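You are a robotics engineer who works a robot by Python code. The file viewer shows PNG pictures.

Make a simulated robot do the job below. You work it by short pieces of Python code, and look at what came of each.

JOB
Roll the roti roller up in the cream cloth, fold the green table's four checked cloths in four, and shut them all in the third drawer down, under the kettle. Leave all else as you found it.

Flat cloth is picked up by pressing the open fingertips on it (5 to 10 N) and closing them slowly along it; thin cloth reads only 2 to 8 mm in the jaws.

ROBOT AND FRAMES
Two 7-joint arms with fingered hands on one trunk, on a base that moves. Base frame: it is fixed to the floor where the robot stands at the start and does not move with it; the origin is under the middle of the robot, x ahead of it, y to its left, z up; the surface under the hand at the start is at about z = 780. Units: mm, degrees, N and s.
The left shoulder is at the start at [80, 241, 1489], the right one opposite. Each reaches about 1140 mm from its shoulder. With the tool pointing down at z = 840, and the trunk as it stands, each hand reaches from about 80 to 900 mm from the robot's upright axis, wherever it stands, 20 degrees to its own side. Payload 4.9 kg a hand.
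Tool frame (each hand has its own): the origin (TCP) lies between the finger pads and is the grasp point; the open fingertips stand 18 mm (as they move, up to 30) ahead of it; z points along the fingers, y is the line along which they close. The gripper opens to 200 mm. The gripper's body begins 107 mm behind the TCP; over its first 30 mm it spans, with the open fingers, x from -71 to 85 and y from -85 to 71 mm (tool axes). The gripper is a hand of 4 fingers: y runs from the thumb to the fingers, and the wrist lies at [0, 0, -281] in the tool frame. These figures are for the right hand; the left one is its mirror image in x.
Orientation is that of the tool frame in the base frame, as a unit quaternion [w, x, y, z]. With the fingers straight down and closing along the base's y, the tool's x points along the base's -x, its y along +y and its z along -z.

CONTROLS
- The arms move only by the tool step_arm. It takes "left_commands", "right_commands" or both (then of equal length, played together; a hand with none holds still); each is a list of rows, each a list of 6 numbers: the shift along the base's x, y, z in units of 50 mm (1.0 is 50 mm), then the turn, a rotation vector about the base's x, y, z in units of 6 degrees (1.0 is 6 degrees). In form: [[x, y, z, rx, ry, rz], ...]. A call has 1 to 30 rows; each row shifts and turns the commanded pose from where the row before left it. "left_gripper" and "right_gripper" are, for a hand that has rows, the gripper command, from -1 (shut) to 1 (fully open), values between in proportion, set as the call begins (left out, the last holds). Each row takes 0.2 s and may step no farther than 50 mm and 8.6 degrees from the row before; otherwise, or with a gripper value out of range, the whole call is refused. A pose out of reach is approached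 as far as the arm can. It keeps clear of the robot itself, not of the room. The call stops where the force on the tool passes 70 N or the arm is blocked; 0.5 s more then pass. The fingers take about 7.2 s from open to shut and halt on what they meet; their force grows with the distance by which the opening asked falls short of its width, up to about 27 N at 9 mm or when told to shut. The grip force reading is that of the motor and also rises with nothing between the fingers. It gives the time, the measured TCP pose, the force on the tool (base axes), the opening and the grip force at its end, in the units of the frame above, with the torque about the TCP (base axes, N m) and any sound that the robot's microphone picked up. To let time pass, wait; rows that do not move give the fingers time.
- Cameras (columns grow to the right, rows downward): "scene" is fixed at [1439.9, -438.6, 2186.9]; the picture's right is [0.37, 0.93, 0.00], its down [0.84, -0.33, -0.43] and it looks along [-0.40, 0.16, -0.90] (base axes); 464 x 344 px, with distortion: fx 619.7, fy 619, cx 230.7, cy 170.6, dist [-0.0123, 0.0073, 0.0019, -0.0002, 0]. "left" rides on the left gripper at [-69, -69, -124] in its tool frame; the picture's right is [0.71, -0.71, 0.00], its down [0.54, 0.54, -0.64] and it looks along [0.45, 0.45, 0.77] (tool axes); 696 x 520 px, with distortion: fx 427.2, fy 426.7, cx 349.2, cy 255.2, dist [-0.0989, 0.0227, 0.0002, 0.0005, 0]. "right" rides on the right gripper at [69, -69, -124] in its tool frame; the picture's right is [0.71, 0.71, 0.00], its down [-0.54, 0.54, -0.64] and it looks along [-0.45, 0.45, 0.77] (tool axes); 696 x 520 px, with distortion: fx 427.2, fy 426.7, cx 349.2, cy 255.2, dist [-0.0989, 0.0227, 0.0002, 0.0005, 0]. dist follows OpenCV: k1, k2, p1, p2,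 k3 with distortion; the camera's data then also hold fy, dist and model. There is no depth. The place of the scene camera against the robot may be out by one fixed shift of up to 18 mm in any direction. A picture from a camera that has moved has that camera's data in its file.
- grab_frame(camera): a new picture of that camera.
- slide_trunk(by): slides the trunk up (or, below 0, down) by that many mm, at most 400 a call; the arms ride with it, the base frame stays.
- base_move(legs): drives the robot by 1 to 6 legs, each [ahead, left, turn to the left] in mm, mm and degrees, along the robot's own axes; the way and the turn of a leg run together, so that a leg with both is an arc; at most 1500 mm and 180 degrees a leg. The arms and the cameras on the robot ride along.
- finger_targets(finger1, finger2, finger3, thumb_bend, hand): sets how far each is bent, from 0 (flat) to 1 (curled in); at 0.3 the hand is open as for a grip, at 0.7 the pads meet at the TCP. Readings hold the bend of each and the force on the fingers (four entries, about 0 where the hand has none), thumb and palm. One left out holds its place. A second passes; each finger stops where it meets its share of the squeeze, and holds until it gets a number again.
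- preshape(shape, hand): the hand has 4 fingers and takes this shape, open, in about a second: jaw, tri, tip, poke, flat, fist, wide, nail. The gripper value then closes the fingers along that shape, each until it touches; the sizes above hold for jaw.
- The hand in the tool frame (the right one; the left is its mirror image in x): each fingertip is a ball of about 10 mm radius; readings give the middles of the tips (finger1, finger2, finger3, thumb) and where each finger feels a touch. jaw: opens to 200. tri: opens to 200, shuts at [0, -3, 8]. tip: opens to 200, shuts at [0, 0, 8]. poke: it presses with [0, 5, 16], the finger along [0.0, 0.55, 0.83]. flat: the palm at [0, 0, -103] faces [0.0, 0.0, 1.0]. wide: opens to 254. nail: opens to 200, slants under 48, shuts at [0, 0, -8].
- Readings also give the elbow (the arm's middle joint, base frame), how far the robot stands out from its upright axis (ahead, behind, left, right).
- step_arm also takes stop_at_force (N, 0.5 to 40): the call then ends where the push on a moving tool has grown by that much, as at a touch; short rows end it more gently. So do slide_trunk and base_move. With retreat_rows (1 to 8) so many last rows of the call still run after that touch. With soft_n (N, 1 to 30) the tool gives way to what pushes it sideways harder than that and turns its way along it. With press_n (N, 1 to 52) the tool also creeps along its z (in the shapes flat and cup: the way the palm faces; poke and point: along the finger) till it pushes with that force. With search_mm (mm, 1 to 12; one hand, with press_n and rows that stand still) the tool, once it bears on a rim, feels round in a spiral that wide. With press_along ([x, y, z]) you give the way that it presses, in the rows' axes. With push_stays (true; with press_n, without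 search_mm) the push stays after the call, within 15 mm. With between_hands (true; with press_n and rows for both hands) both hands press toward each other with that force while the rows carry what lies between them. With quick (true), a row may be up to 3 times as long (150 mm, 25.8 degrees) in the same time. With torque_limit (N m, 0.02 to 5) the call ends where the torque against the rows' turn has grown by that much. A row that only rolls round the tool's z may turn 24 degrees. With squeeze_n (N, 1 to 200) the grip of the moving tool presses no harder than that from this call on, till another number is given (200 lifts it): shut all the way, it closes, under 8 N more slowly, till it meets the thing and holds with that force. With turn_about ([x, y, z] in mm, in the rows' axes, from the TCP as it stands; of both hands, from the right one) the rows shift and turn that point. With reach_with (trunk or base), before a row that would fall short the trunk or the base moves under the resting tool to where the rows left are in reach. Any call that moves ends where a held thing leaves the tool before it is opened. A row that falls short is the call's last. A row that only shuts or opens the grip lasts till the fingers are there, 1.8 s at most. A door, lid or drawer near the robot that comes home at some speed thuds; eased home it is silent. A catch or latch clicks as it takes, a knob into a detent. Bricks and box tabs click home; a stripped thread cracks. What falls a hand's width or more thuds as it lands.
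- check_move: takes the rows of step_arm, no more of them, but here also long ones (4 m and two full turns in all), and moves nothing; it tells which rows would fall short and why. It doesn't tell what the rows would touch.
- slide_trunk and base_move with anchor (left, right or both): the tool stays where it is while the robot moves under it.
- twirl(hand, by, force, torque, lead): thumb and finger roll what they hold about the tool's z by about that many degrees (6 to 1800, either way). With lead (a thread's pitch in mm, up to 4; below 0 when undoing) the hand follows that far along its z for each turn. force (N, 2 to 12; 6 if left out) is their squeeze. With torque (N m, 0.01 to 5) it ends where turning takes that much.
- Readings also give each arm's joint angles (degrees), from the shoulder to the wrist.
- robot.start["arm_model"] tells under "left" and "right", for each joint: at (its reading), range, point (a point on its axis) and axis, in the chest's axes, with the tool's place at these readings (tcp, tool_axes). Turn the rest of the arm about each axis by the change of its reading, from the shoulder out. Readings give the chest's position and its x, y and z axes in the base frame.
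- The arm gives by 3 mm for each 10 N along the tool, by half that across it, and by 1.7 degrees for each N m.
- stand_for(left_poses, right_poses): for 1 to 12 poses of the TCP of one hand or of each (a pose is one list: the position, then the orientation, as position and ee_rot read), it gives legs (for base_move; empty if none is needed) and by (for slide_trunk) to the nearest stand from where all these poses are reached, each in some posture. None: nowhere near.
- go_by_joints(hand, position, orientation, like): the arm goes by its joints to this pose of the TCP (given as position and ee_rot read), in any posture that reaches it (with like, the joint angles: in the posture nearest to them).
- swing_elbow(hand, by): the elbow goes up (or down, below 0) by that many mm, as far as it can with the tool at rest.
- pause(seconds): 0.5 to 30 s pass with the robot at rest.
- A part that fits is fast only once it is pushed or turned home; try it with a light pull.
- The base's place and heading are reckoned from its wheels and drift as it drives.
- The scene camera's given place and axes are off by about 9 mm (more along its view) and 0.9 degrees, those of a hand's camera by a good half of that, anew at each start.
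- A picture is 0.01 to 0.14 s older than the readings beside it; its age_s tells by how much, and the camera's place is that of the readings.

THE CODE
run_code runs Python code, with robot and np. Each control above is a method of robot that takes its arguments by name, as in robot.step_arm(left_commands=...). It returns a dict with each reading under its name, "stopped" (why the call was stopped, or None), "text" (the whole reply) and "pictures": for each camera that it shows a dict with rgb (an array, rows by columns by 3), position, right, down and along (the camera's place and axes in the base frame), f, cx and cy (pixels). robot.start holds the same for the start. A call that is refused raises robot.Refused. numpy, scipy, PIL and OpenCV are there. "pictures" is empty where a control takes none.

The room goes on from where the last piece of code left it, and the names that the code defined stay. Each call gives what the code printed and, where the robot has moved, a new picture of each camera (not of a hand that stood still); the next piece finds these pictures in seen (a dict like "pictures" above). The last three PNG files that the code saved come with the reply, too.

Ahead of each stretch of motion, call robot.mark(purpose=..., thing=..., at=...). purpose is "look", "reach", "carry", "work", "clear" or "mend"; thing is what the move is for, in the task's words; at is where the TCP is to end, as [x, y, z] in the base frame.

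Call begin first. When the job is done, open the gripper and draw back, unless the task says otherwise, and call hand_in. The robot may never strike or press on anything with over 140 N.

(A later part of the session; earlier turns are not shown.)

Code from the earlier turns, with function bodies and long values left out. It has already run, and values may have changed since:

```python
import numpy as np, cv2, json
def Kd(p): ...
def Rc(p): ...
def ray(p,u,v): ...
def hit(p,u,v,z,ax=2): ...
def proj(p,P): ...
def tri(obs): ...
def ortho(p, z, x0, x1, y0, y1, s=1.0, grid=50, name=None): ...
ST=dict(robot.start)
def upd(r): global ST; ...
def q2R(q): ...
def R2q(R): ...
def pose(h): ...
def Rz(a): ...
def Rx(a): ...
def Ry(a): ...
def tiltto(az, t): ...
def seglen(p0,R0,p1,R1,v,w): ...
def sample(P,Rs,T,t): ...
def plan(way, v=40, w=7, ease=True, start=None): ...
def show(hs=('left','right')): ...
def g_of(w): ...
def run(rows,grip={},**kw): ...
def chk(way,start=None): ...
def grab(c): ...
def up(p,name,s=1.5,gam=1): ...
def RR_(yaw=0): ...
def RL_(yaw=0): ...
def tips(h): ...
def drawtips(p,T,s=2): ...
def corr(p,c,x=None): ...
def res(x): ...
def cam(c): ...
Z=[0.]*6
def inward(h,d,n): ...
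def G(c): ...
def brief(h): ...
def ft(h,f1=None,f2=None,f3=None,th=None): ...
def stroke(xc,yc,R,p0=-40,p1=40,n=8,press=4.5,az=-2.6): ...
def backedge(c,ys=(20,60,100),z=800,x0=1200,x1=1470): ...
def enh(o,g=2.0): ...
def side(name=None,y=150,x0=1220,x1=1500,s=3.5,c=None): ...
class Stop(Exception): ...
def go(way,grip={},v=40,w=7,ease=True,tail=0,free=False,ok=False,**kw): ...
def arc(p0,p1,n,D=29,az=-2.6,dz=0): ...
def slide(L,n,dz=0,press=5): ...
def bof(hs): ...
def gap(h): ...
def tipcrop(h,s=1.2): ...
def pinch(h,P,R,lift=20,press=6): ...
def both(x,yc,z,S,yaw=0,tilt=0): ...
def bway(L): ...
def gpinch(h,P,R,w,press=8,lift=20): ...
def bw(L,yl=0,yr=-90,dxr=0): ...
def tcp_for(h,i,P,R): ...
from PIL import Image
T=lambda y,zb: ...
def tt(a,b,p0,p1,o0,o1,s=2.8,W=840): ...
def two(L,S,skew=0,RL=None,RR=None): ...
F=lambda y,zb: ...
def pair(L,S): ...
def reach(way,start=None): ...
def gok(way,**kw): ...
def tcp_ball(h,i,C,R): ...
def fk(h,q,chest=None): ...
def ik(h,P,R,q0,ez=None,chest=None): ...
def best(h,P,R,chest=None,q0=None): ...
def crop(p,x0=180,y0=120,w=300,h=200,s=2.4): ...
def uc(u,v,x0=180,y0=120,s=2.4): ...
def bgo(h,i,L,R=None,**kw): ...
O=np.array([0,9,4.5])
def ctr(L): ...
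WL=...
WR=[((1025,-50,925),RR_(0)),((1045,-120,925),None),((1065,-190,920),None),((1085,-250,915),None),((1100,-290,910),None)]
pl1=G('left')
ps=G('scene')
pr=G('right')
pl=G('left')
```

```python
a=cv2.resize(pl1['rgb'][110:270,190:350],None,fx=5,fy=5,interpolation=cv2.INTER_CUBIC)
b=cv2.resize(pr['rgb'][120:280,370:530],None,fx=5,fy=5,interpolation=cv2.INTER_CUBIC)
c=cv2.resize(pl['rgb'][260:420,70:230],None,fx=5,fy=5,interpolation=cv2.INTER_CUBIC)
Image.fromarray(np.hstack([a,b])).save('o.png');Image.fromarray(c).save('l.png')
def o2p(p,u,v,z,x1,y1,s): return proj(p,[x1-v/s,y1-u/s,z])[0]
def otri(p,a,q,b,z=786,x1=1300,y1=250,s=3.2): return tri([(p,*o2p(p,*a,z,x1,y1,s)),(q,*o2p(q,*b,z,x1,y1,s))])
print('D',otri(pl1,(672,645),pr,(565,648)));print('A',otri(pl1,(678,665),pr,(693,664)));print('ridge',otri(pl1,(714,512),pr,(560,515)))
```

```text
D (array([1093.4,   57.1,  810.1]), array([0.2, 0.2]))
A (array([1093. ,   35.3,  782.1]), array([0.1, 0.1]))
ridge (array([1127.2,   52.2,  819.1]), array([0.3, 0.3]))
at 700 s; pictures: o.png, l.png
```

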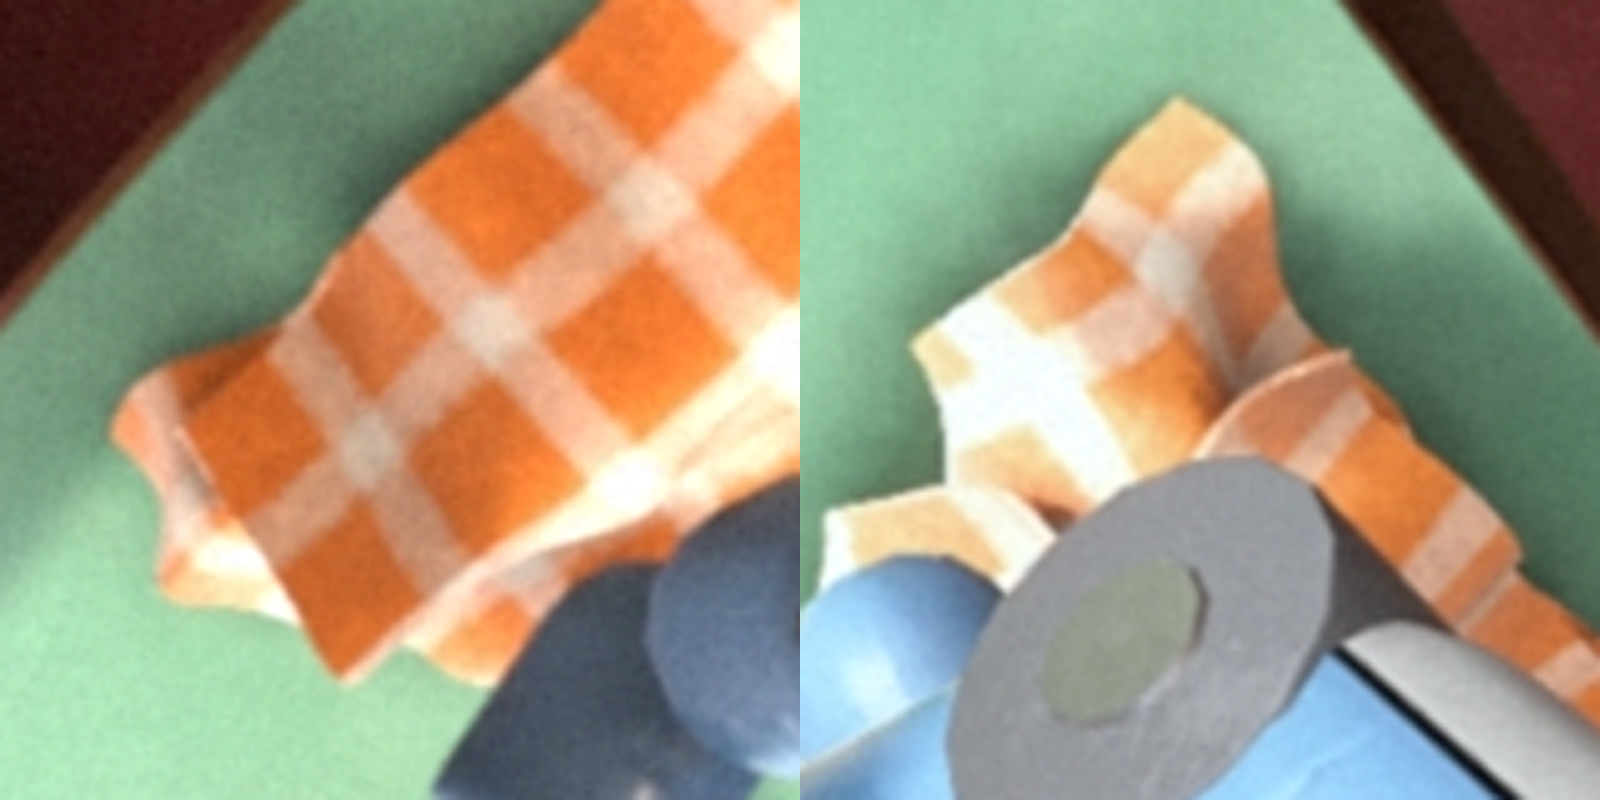

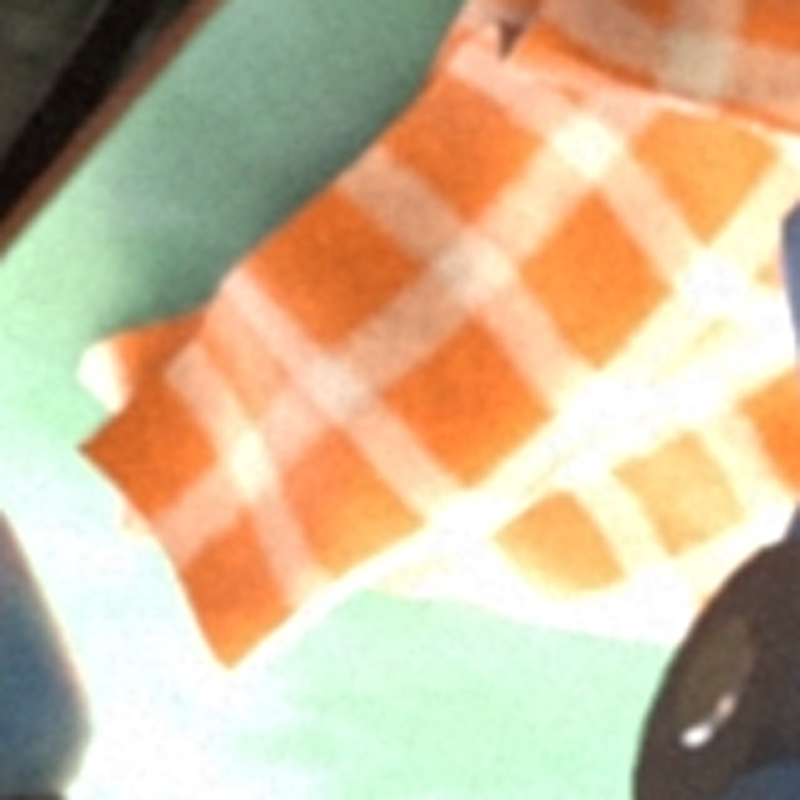

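```python
f=lambda u,v,x0,y0,s=5:(x0+(u+.5)/s-.5,y0+(v+.5)/s-.5)
for n,a,b in (('D',(180,418),(80,447)),('x1',(375,450),(250,460)),('x2',(490,325),(345,395)),('x3',(650,205),(472,270)),('r',(345,683),(230,668)),('e1',(290,335),(190,368)),('e2',(385,210),(238,280))):
    print(n,tri([(pl1,*f(*a,190,110)),(pl,*f(*b,70,260))]))
print('A waves',tri([(pl1,*f(112,430,190,110)),(pr,*f(113+125,265,370,120))]),tri([(pl1,*f(163,590,190,110)),(pr,*f(113,347,370,120))]))
Image.fromarray(ortho(pl,782,1080,1200,210,330,s=6,grid=10)).save('o.png')
```

```text
D (array([1093.4,   60.9,  805.8]), array([0.1, 0.1]))
x1 (array([1112.6,   72.8,  804.2]), array([0.9, 0.9]))
x2 (array([1113.5,   95.7,  804. ]), array([0.9, 0.9]))
x3 (array([1118.4,  116. ,  793.5]), array([0.5, 0.5]))
r (array([1125.3,   54.5,  822.2]), array([0.9, 0.9]))
e1 (array([1098.8,   73.5,  796. ]), array([0.6, 0.6]))
e2 (array([1096.4,   94.7,  795.6]), array([0., 0.]))
A waves (array([1103.6,   38. ,  787.5]), array([12., 12.])) (array([1118.6,   29.6,  799.2]), array([10.2, 10.2]))
at 700 s; pictures: o.png
```

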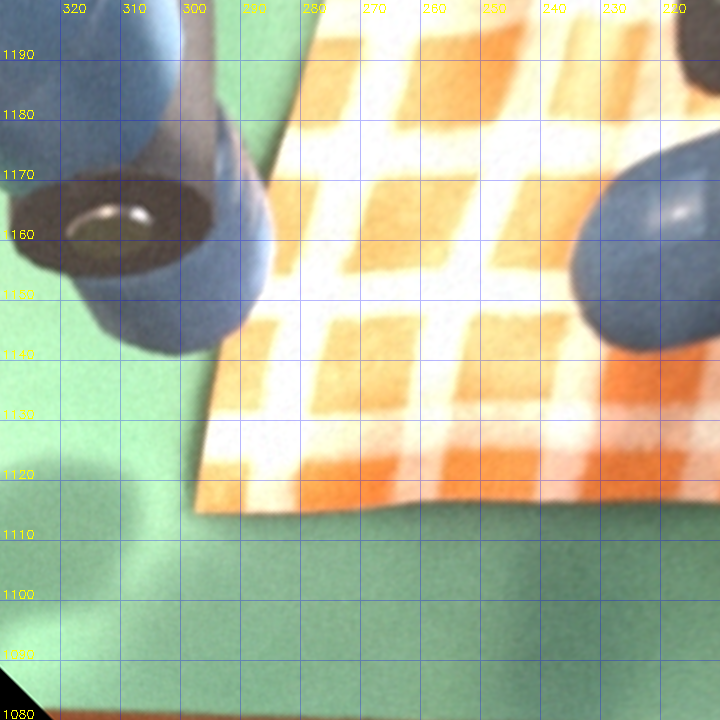

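```python
def settle(hs=('left','right'),n=6):
    for i in range(n):
        a=np.array([ST[h+'_fingertips'] for h in hs]);upd(robot.pause(seconds=.5));b=np.array([ST[h+'_fingertips'] for h in hs])
        if np.abs(a-b).max()<.8: break
TH=np.array([0,-12.2,6.3]);F2=np.array([0,14.5,8.5])
def thp(c,R): return (np.array(c,float)-R.apply(TH),R)
robot.mark(purpose='reach',thing='orange checked cloth',at=[1110,76,812])
ft('left',None,.68,None,.62);ft('right',None,.585,None,.68)
Rd=tiltto(70,40)*RR_(-20)
gok({'right':[thp((1100,15,835),Rd),thp((1102,32,811),Rd)],'left':[((1126,265,830),RL_(0)),((1125.5,263,815),RL_(0))]},v=20,w=7)
brief('left');brief('right');fr=[crop(G('right'),190,110)]
gok({'right':[thp((1106,52,799.5),Rd),thp((1109,71,799.5),Rd)],'left':[((1125.5,263,806),None),((1125.5,263,801),None)]},v=7)
brief('left');brief('right');fr.append(crop(G('right'),190,110));pl=G('left')
Image.fromarray(np.hstack(fr)).save('r.png');Image.fromarray(np.hstack([cv2.resize(pl['rgb'][250:450,0:260],None,fx=3,fy=3,interpolation=cv2.INTER_CUBIC),cv2.resize(pl['rgb'][120:320,230:490],None,fx=3,fy=3,interpolation=cv2.INTER_CUBIC)])).save('l.png')
```

```text
left 701.3 [1127.3, 272.1, 849.5] F [0.5, -1.5, 0.1] w 128.5 g 0.0 b [0.03, 0.68, 1.0, 0.62] tips [[-140.3, -9.3], [14.5, 9.2], [-25.8, -56.1], [-27.5, 6.9]] 
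right 703.0 [1125.6, -10.3, 879.5] F [-0.1, -0.2, -0.7] w 54.7 g 0.0 b [1.0, 0.58, 0.01, 0.71] tips [[-26.4, -56.9], [40.1, 7.6], [-140.5, -9.8], [-12.4, 7.2]] 
left 705.4 [1125.4, 262.9, 815.5] F [-0.2, -1.2, 0.2] w 128.5 g 0.1 b [0.03, 0.68, 1.0, 0.62] tips [[-140.3, -9.3], [14.5, 9.2], [-25.8, -56.1], [-27.1, 6.2]] 
right 705.4 [1104.0, 36.9, 824.1] F [-1.2, -0.6, 0.7] w 54.7 g 0.1 b [1.0, 0.58, 0.01, 0.71] tips [[-26.4, -56.9], [40.1, 7.6], [-140.5, -9.8], [-12.4, 7.2]] 
left 707.5 [1125.4, 262.4, 801.3] F [-1.0, -0.6, -0.6] w 128.5 g 0.0 b [0.03, 0.68, 1.0, 0.62] tips [[-140.3, -9.3], [14.5, 9.2], [-25.8, -56.1], [-27.1, 6.2]] 
right 707.5 [1111.0, 74.9, 812.2] F [-2.2, -1.8, -0.9] w 54.7 g 0.0 b [1.0, 0.58, 0.01, 0.71] tips [[-26.4, -56.9], [40.1, 7.6], [-140.5, -9.8], [-12.4, 7.2]]
at 707 s; pictures: scene, right, left, r.png, l.png
```

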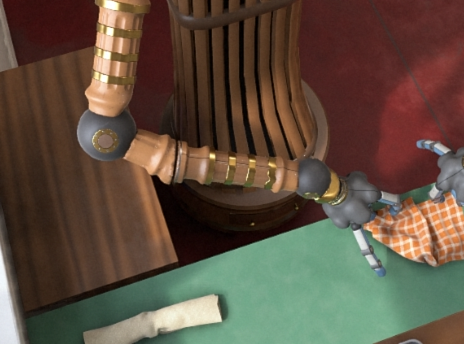

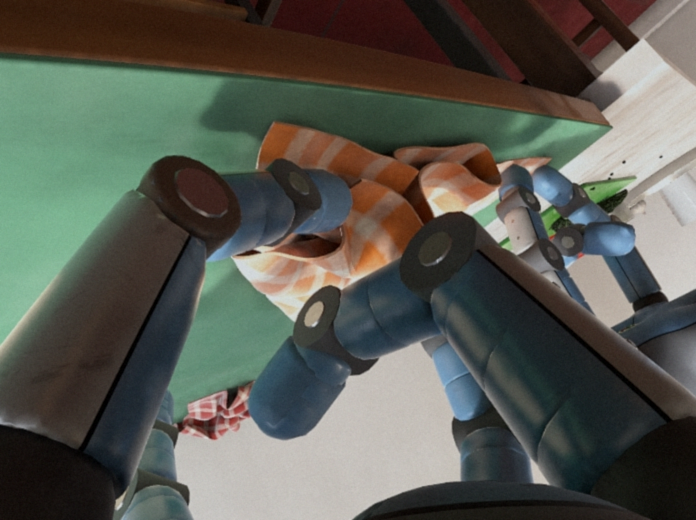

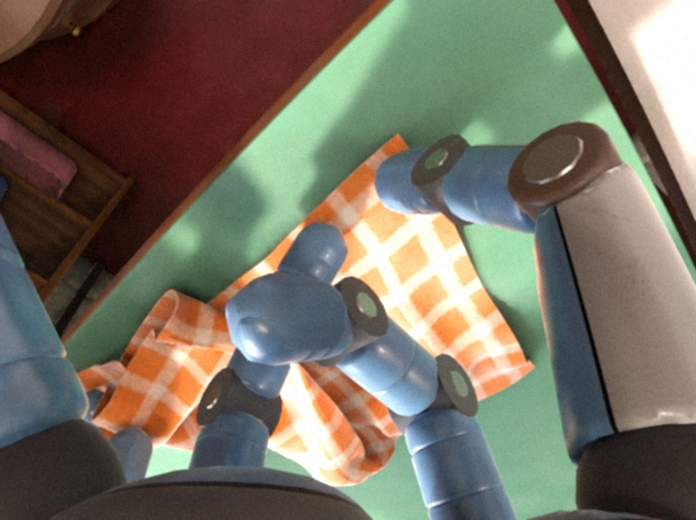

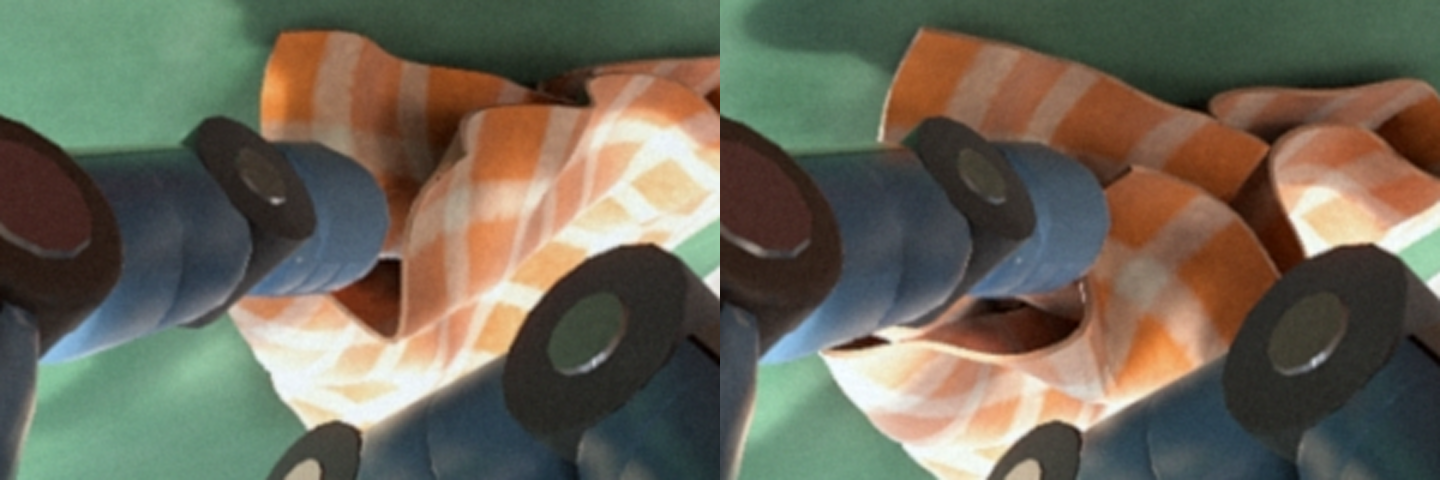

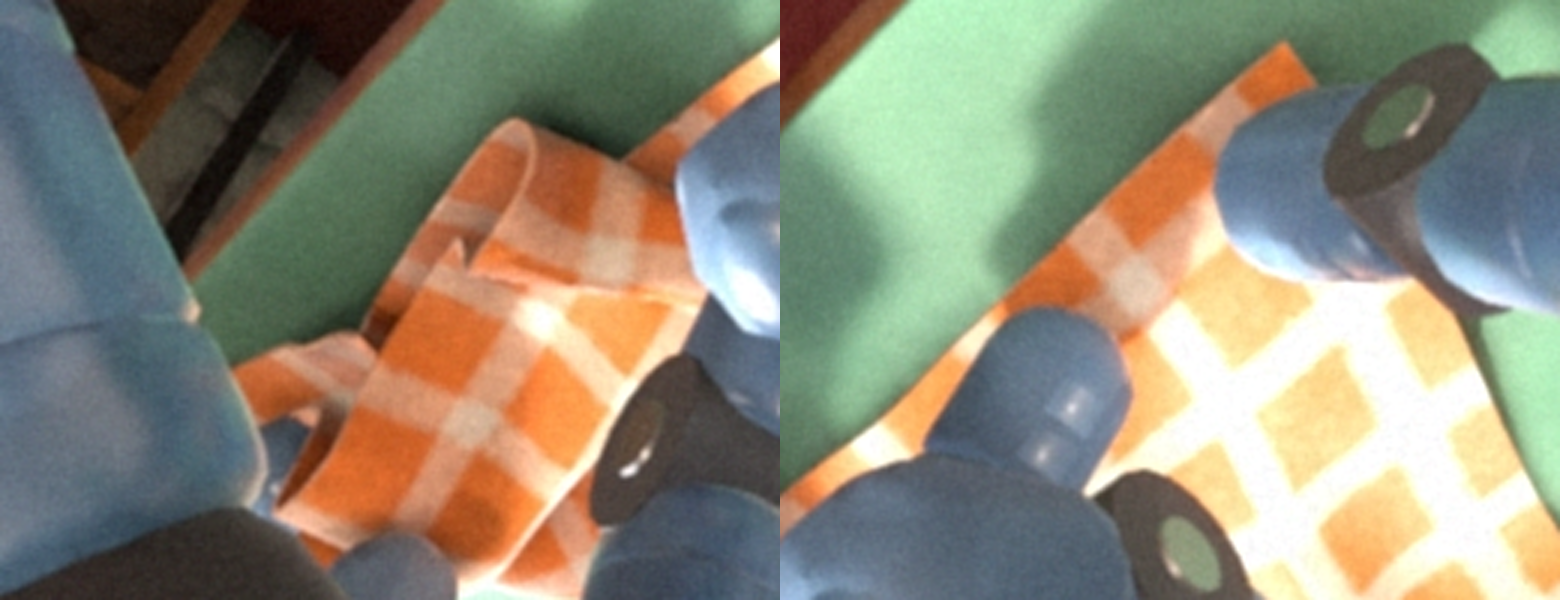

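```python
ft('right',None,.68,None,.68)
run({'left':[Z]*3},press_n=5);brief('left');brief('right');f1=crop(G('right'),190,110)
ft('left',None,.68,None,.68);ft('right',None,.77,None,.77);ft('left',None,.77,None,.77)
gok({'left':[((1126,262,822),None)],'right':[(pose('right')[0]+[0,-3,18],None)]},v=10)
brief('left');brief('right');print(gap('left'),gap('right'))
Image.fromarray(np.hstack([f1,crop(G('right'),190,110)])).save('r.png');Image.fromarray(crop(G('left'),200,110)).save('l.png')
```

```text
right 708.7 [1110.9, 75.0, 812.2] F [-2.2, -1.8, -0.9] w 54.7 g 0.0 b [1.0, 0.66, 0.01, 0.71] tips [[-26.4, -56.9], [18.0, 8.9], [-140.5, -9.8], [-12.4, 7.2]] 
left 709.7 [1126.0, 261.6, 799.6] F [-0.3, -2.6, 4.1] w 128.5 g 0.2 b [0.03, 0.68, 1.0, 0.62] tips [[-140.3, -9.3], [14.1, 8.3], [-25.8, -56.1], [-27.1, 6.2]] 
right 709.7 [1110.8, 75.6, 811.5] F [-0.9, -2.0, -0.1] w 54.7 g 0.1 b [1.0, 0.68, 0.01, 0.71] tips [[-26.4, -56.9], [15.1, 7.5], [-140.5, -9.8], [-12.4, 7.2]] 
left 710.6 [1125.9, 263.0, 799.3] F [-0.1, 0.5, 4.5] w 126.7 g 0.1 b [0.03, 0.69, 1.0, 0.69] tips [[-140.3, -9.3], [14.1, 6.4], [-25.8, -56.1], [-13.1, 7.0]] 
right 711.5 [1110.5, 75.6, 811.8] F [-1.3, -1.0, -0.4] w 52.2 g 0.1 b [1.0, 0.7, 0.01, 0.7] tips [[-26.4, -56.9], [12.9, 6.6], [-140.5, -9.8], [-5.0, 5.2]] 
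left 712.4 [1125.7, 262.8, 798.5] F [-0.2, -0.6, 2.1] w 125.6 g 0.0 b [0.03, 0.7, 1.0, 0.7] tips [[-140.3, -9.3], [11.9, 6.4], [-25.8, -56.1], [-5.7, 4.4]] 
left 713.6 [1125.8, 262.0, 821.4] F [-0.2, -0.4, -1.0] w 125.6 g 0.0 b [0.03, 0.7, 1.0, 0.71] tips [[-140.3, -9.3], [13.6, 5.5], [-25.8, -56.1], [-4.4, 4.9]] 
right 713.6 [1110.8, 72.3, 830.1] F [-0.6, -0.3, -1.8] w 52.2 g 0.0 b [1.0, 0.7, 0.01, 0.7] tips [[-26.4, -56.9], [12.9, 6.6], [-140.5, -9.8], [-4.6, 4.1]] 
18.01443865348016 17.695762204550558
at 714 s; pictures: scene, right, left, r.png, l.png
```

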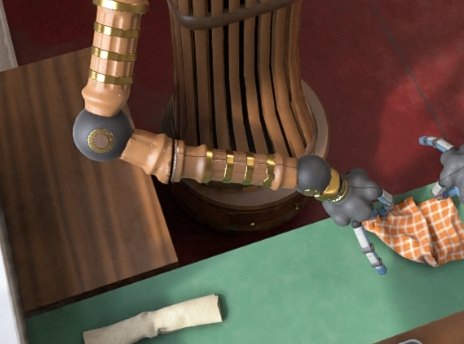

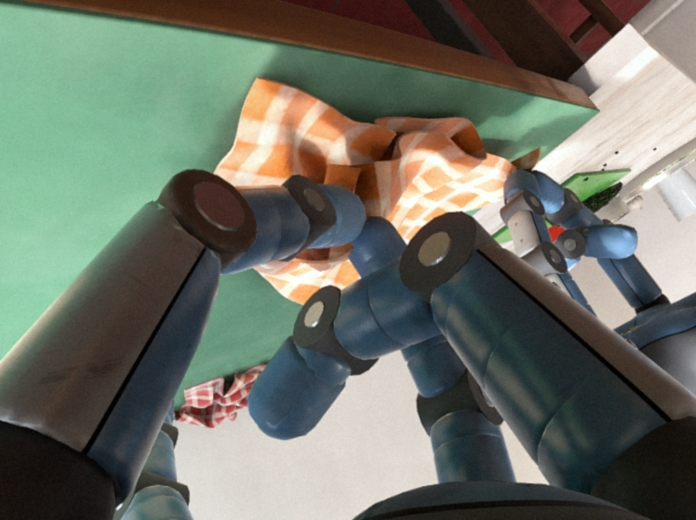

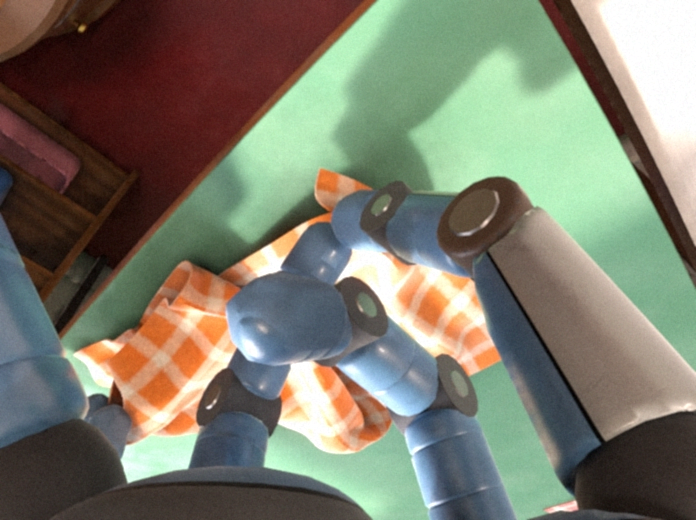

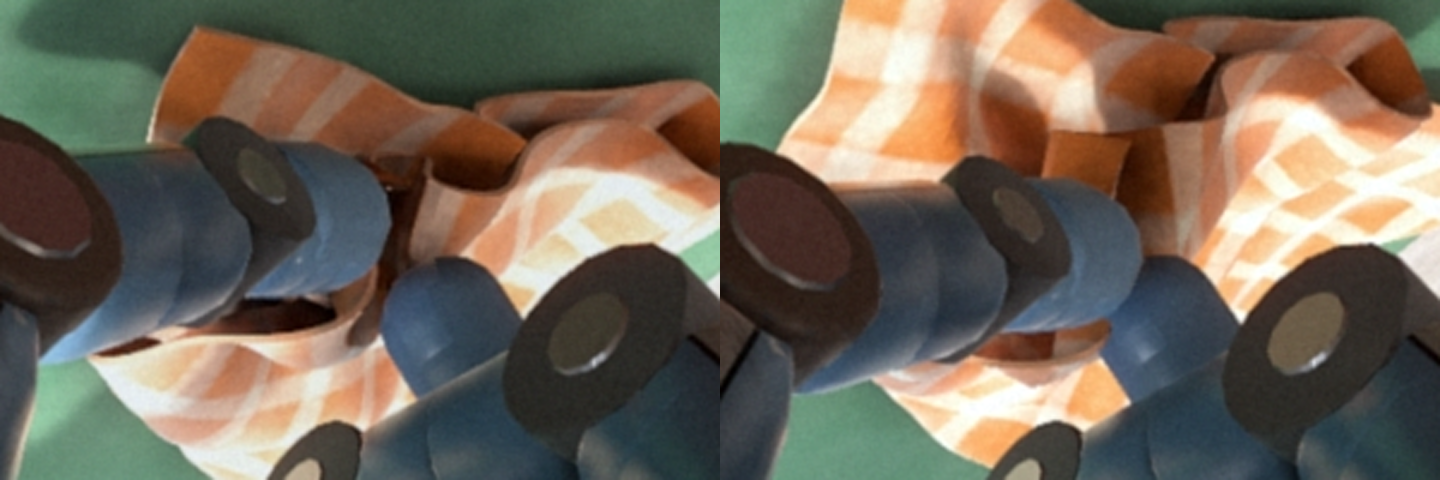

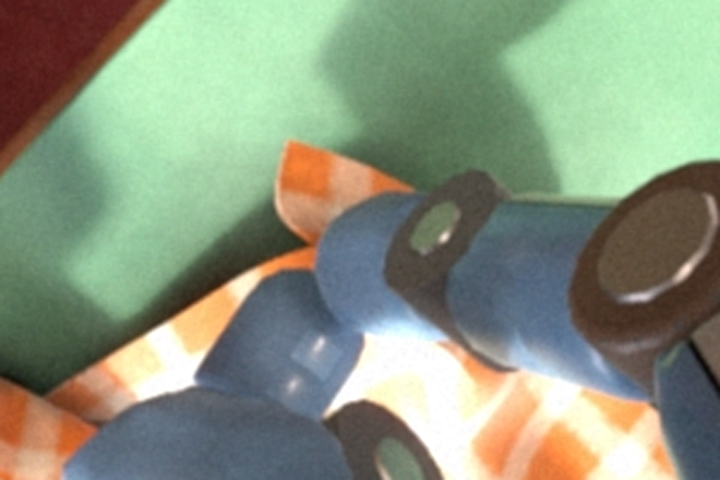

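```python
robot.mark(purpose='work',thing='orange checked cloth',at=[1050,175,1110])
W={'left':[((1124,262,880),RL_(0)),((1120,250,980),None),((1100,215,1080),None),((1050,178,1112),None)],
   'right':[((1116,58,885),tiltto(70,22)*RR_(-11)),((1120,32,980),RR_(0)),((1100,-12,1080),None),((1050,-54,1112),None)]}
gok(W,v=30,w=7);brief('left');brief('right');print(gap('left'),gap('right'))
ps=G('scene');Image.fromarray(cv2.resize(ps['rgb'][60:300,240:464],None,fx=4,fy=4,interpolation=cv2.INTER_CUBIC)).save('s.png')
```

```text
left 718.5 [1049.8, 176.7, 1111.9] F [-0.4, -1.7, -0.4] w 125.6 g 0.1 b [0.03, 0.7, 1.0, 0.73] tips [[-140.3, -9.3], [10.5, 5.6], [-25.8, -56.1], [-3.5, 2.6]] 
right 718.5 [1050.2, -54.6, 1111.9] F [-0.7, 1.5, -1.2] w 51.8 g 0.0 b [1.0, 0.7, 0.01, 0.7] tips [[-26.4, -56.9], [12.9, 6.6], [-140.5, -9.8], [-4.6, 4.1]] 
14.326548781894402 17.695762204550558
at 719 s; pictures: scene, right, left, s.png
```

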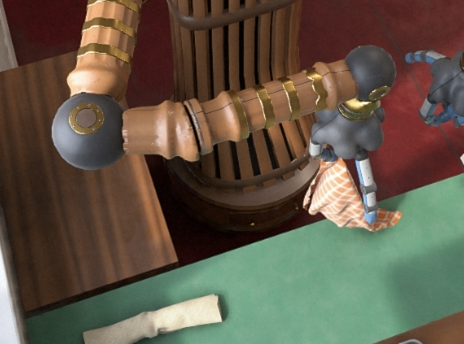

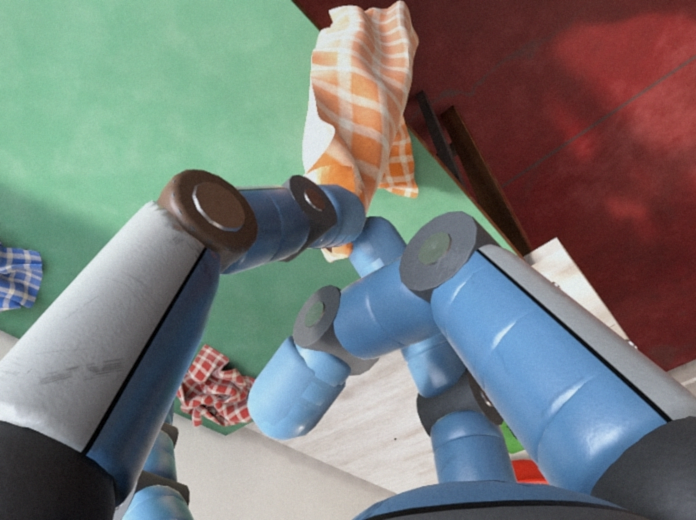

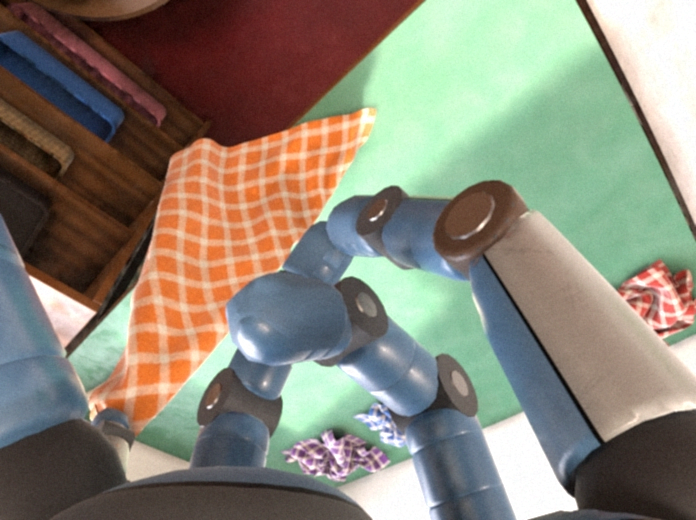

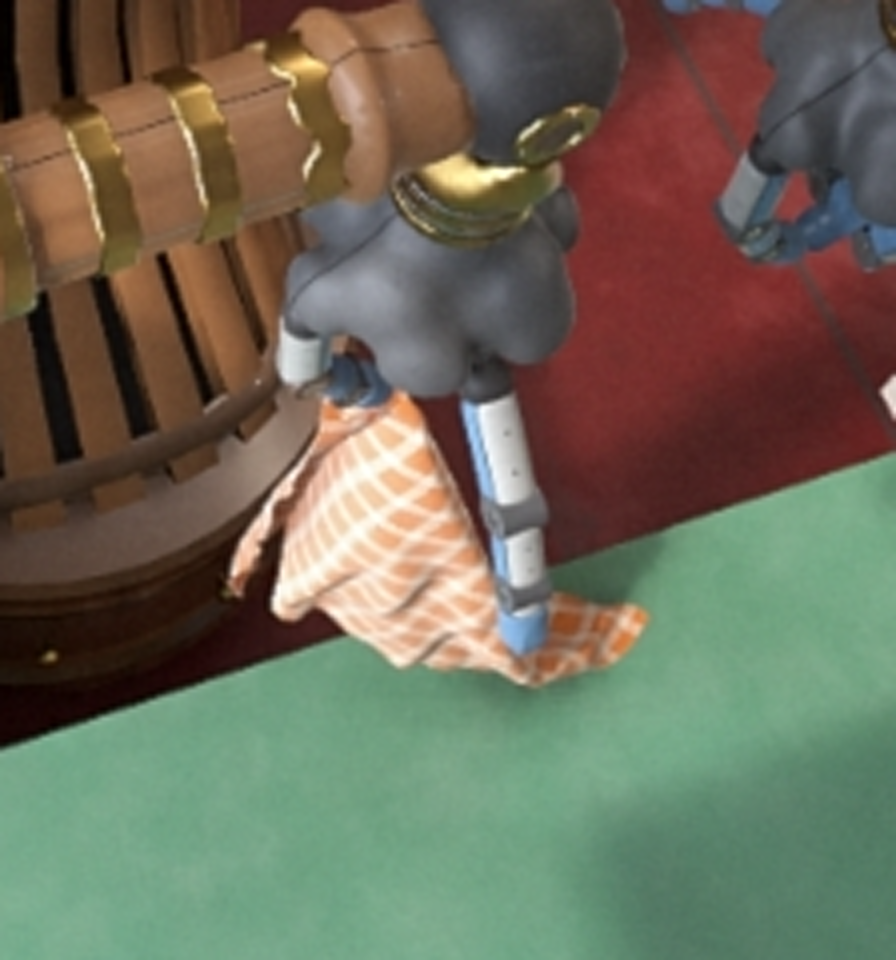

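```python
pl=G('left');pr=G('right')
Image.fromarray(cv2.resize(pl['rgb'][90:480,60:400],None,fx=3,fy=3,interpolation=cv2.INTER_CUBIC)).save('l.png')
Image.fromarray(cv2.resize(pr['rgb'][0:290,250:460],None,fx=4,fy=4,interpolation=cv2.INTER_CUBIC)).save('r.png')
print(tri([(pl,376,108),(pr,417,196)]),tri([(pl,376,108),(ps,240+648/4,60+612/4)]))
```

```text
(array([1124.6,  145.5,  779.2]), array([0.7, 0.7])) (array([1125.1,  145.6,  779.8]), array([0.1, 0.1]))
at 720 s; pictures: l.png, r.png
```

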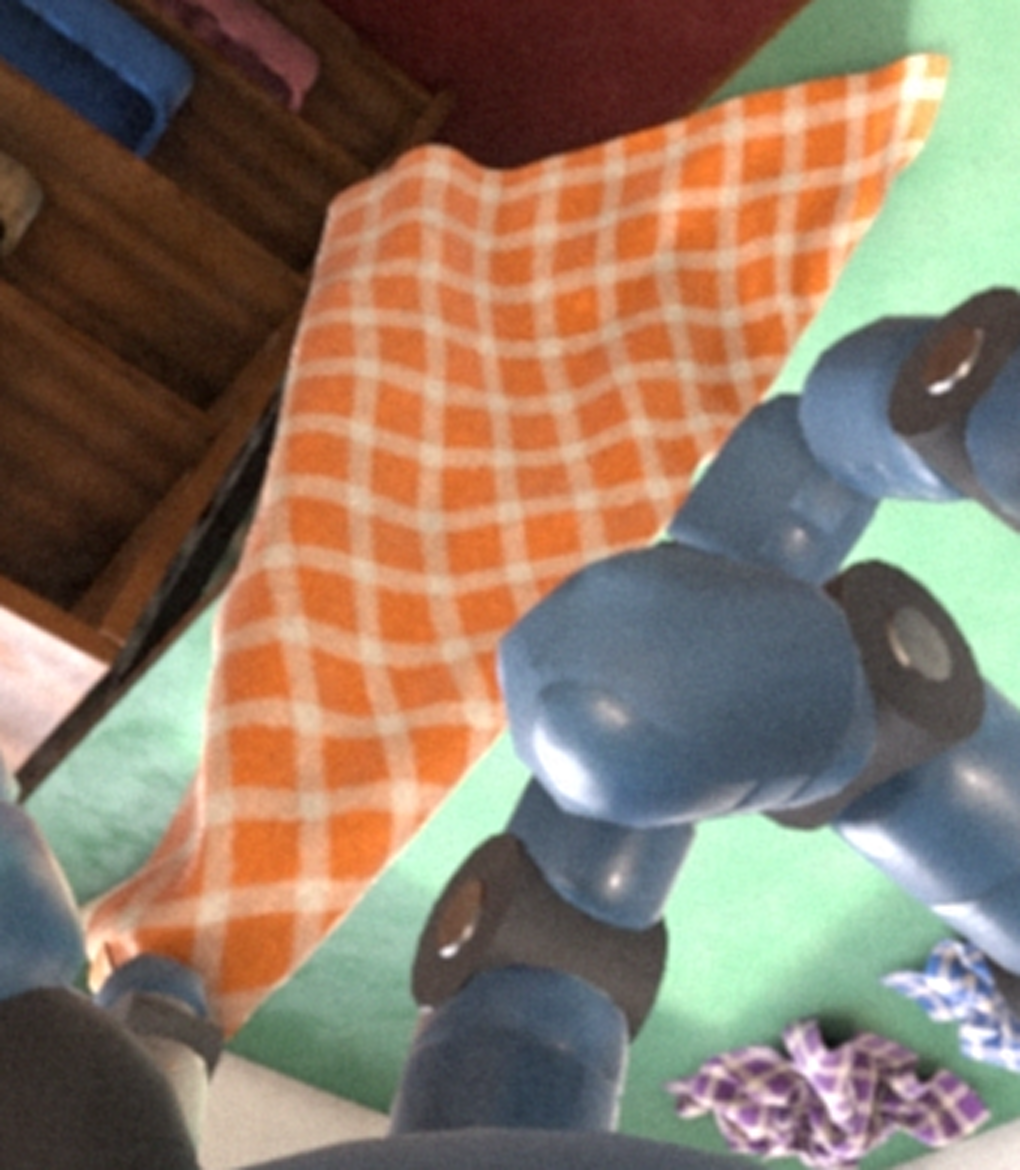

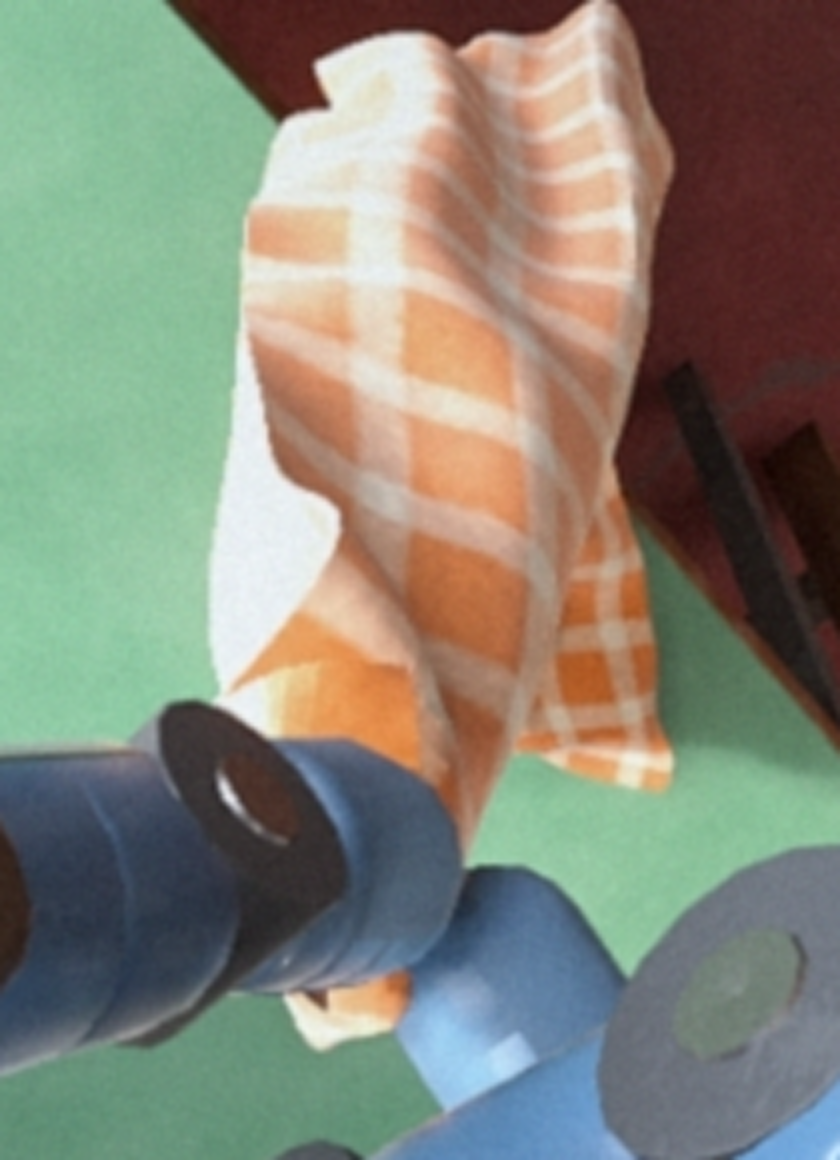

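```python
ps=G('scene')
Lc=(170,157.5)
for n,p,uv in (('s1',ps,(240+232/4,60+595/4)),('s2',ps,(240+275/4,60+612/4)),('r1',pr,(250+315/4,65/4)),('r2',pr,(250+600/4,0)),('r3',pr,(250+672/4,160/4)),('r4',pr,(250+480/4,35/4))):
    print(n,tri([(pl,*Lc),(p,*uv)]))
print('s1 r1',tri([(ps,240+232/4,60+595/4),(pr,250+315/4,65/4)]),'s2 r1',tri([(ps,240+275/4,60+612/4),(pr,250+315/4,65/4)]))
print('bump',tri([(pl,60+435/3,90+147/3),(pr,250+600/4,0)]))
Image.fromarray(cv2.resize(ps['rgb'][145:245,285:415],None,fx=9,fy=9,interpolation=cv2.INTER_CUBIC)).save('s.png')
```

```text
s1 (array([1004.4,  -79.6,  749.5]), array([11.6, 11.6]))
s2 (array([1015.6,  -65.9,  761.9]), array([24., 24.]))
r1 (array([1022.9,  -71. ,  781.8]), array([30.4, 30.4]))
r2 (array([993.2, -43.5, 811.2]), array([0.9, 0.9]))
r3 (array([996.9, -16.7, 851.3]), array([5.5, 5.5]))
r4 (array([1005.9,  -54.1,  797.8]), array([13.3, 13.3]))
s1 r1 (array([1043.3,  -88.2,  829. ]), array([8.4, 8.4])) s2 r1 (array([1051.1,  -74.3,  804.5]), array([3.6, 3.6]))
bump (array([1004. ,  -32.2,  751.2]), array([8.5, 8.5]))
at 720 s; pictures: s.png
```

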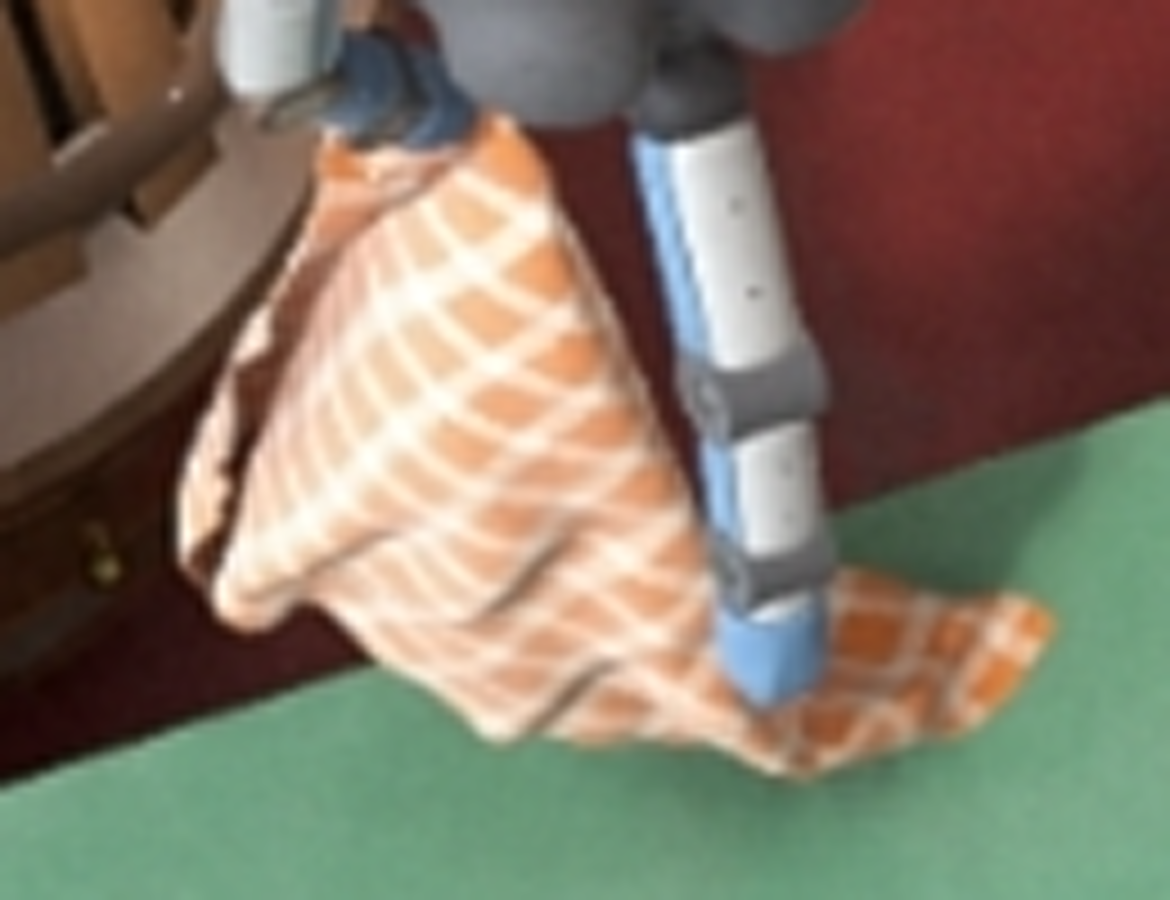

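```python
robot.mark(purpose='mend',thing='orange checked cloth',at=[1160,110,950])
ft('left',None,.55,None,.55)
Ra=tiltto(-90,55)*RL_(90)
W={'right':[((1110,-55,1185),RR_(-25)),((1170,-50,1235),RR_(-60))],'left':[((1100,200,1040),tiltto(-90,20)*RL_(45)),((1160,130,960),Ra)]}
gok(W,v=30,w=8);upd(robot.pause(seconds=1));brief('left');brief('right');print(gap('right'),ST['left_joint angles'],ST['right_joint angles'])
ps=G('scene');pl=G('left');pr=G('right')
Image.fromarray(cv2.resize(ps['rgb'][120:344,240:464],None,fx=4,fy=4,interpolation=cv2.INTER_CUBIC)).save('s.png')
```

```text
left 721.5 [1049.7, 176.9, 1112.1] F [-0.3, -1.6, -0.5] w 131.8 g 0.0 b [0.03, 0.62, 1.0, 0.57] tips [[-140.3, -9.3], [32.1, 5.8], [-25.8, -56.1], [-41.5, 7.2]] 
left 726.8 [1160.4, 130.5, 959.4] F [-3.1, -0.3, -3.6] w 133.6 g 0.2 b [0.03, 0.55, 1.0, 0.55] tips [[-140.3, -9.3], [47.1, 7.8], [-25.8, -56.1], [-47.2, 8.2]] 
right 726.8 [1170.1, -49.3, 1235.2] F [-0.7, -0.1, -0.4] w 51.8 g 0.1 b [1.0, 0.7, 0.01, 0.7] tips [[-26.4, -56.9], [12.9, 6.6], [-140.5, -9.8], [-4.6, 4.1]] 
17.695762204550558 [65.5, 58.6, -103.4, 93.0, 111.9, -56.4, -167.8] [29.7, 91.1, -82.9, 104.7, 92.4, -96.5, 45.5]
at 728 s; pictures: scene, right, left, s.png
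```

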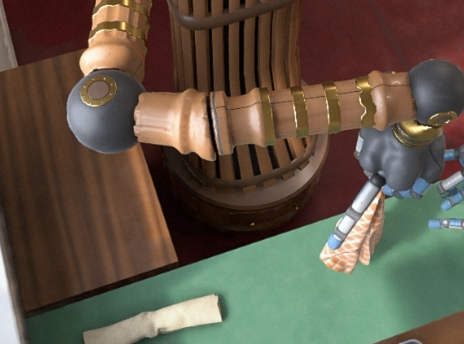

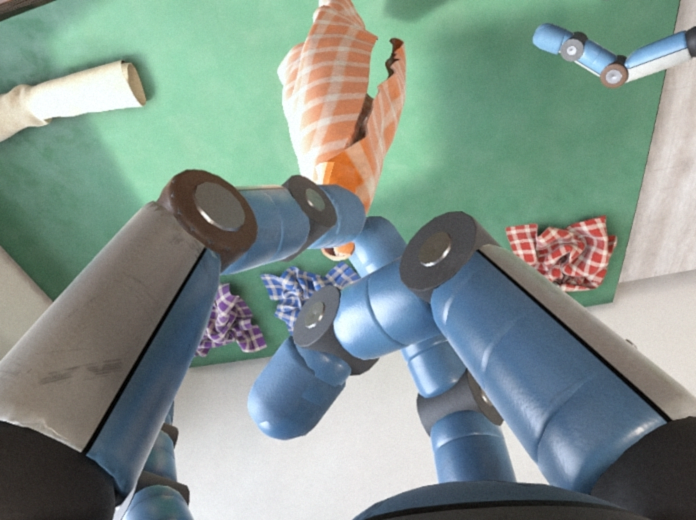

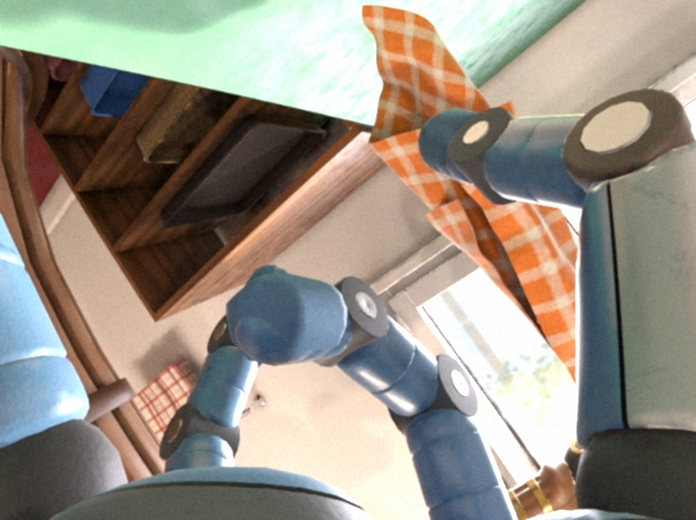

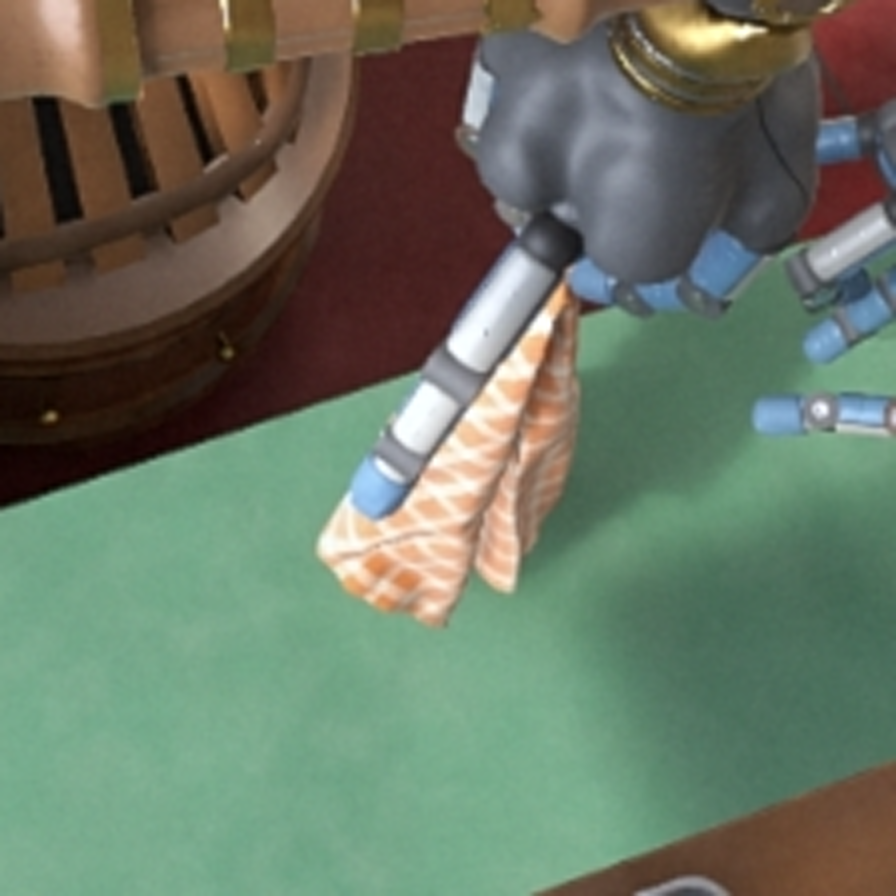

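```python
Image.fromarray(cv2.resize(pl['rgb'][0:400,340:600],None,fx=3,fy=3,interpolation=cv2.INTER_CUBIC)).save('l.png')
Image.fromarray(cv2.resize(pr['rgb'][0:270,260:430],None,fx=4.5,fy=4.5,interpolation=cv2.INTER_CUBIC)).save('r.png')
for n,a in (('L1',(426,215)),('L2',(370,140))):
    for m,b in (('R1',(378,38)),('R2',(392,39)),('R3',(402,42))):
        print(n,m,tri([(pl,*a),(pr,*b)]))
```

```text
L1 R1 (array([1161. ,  -18.7,  966.3]), array([11.9, 11.9]))
L1 R2 (array([1164.5,   -7.3,  966.8]), array([12.3, 12.3]))
L1 R3 (array([1167.8,    0.7,  967.4]), array([13.4, 13.4]))
L2 R1 (array([1169.1,  -15.7,  904. ]), array([19., 19.]))
L2 R2 (array([1172.7,   -2.7,  907.5]), array([19.1, 19.1]))
L2 R3 (array([1176.2,    6.4,  910.3]), array([20.1, 20.1]))
at 728 s; pictures: l.png, r.png
```

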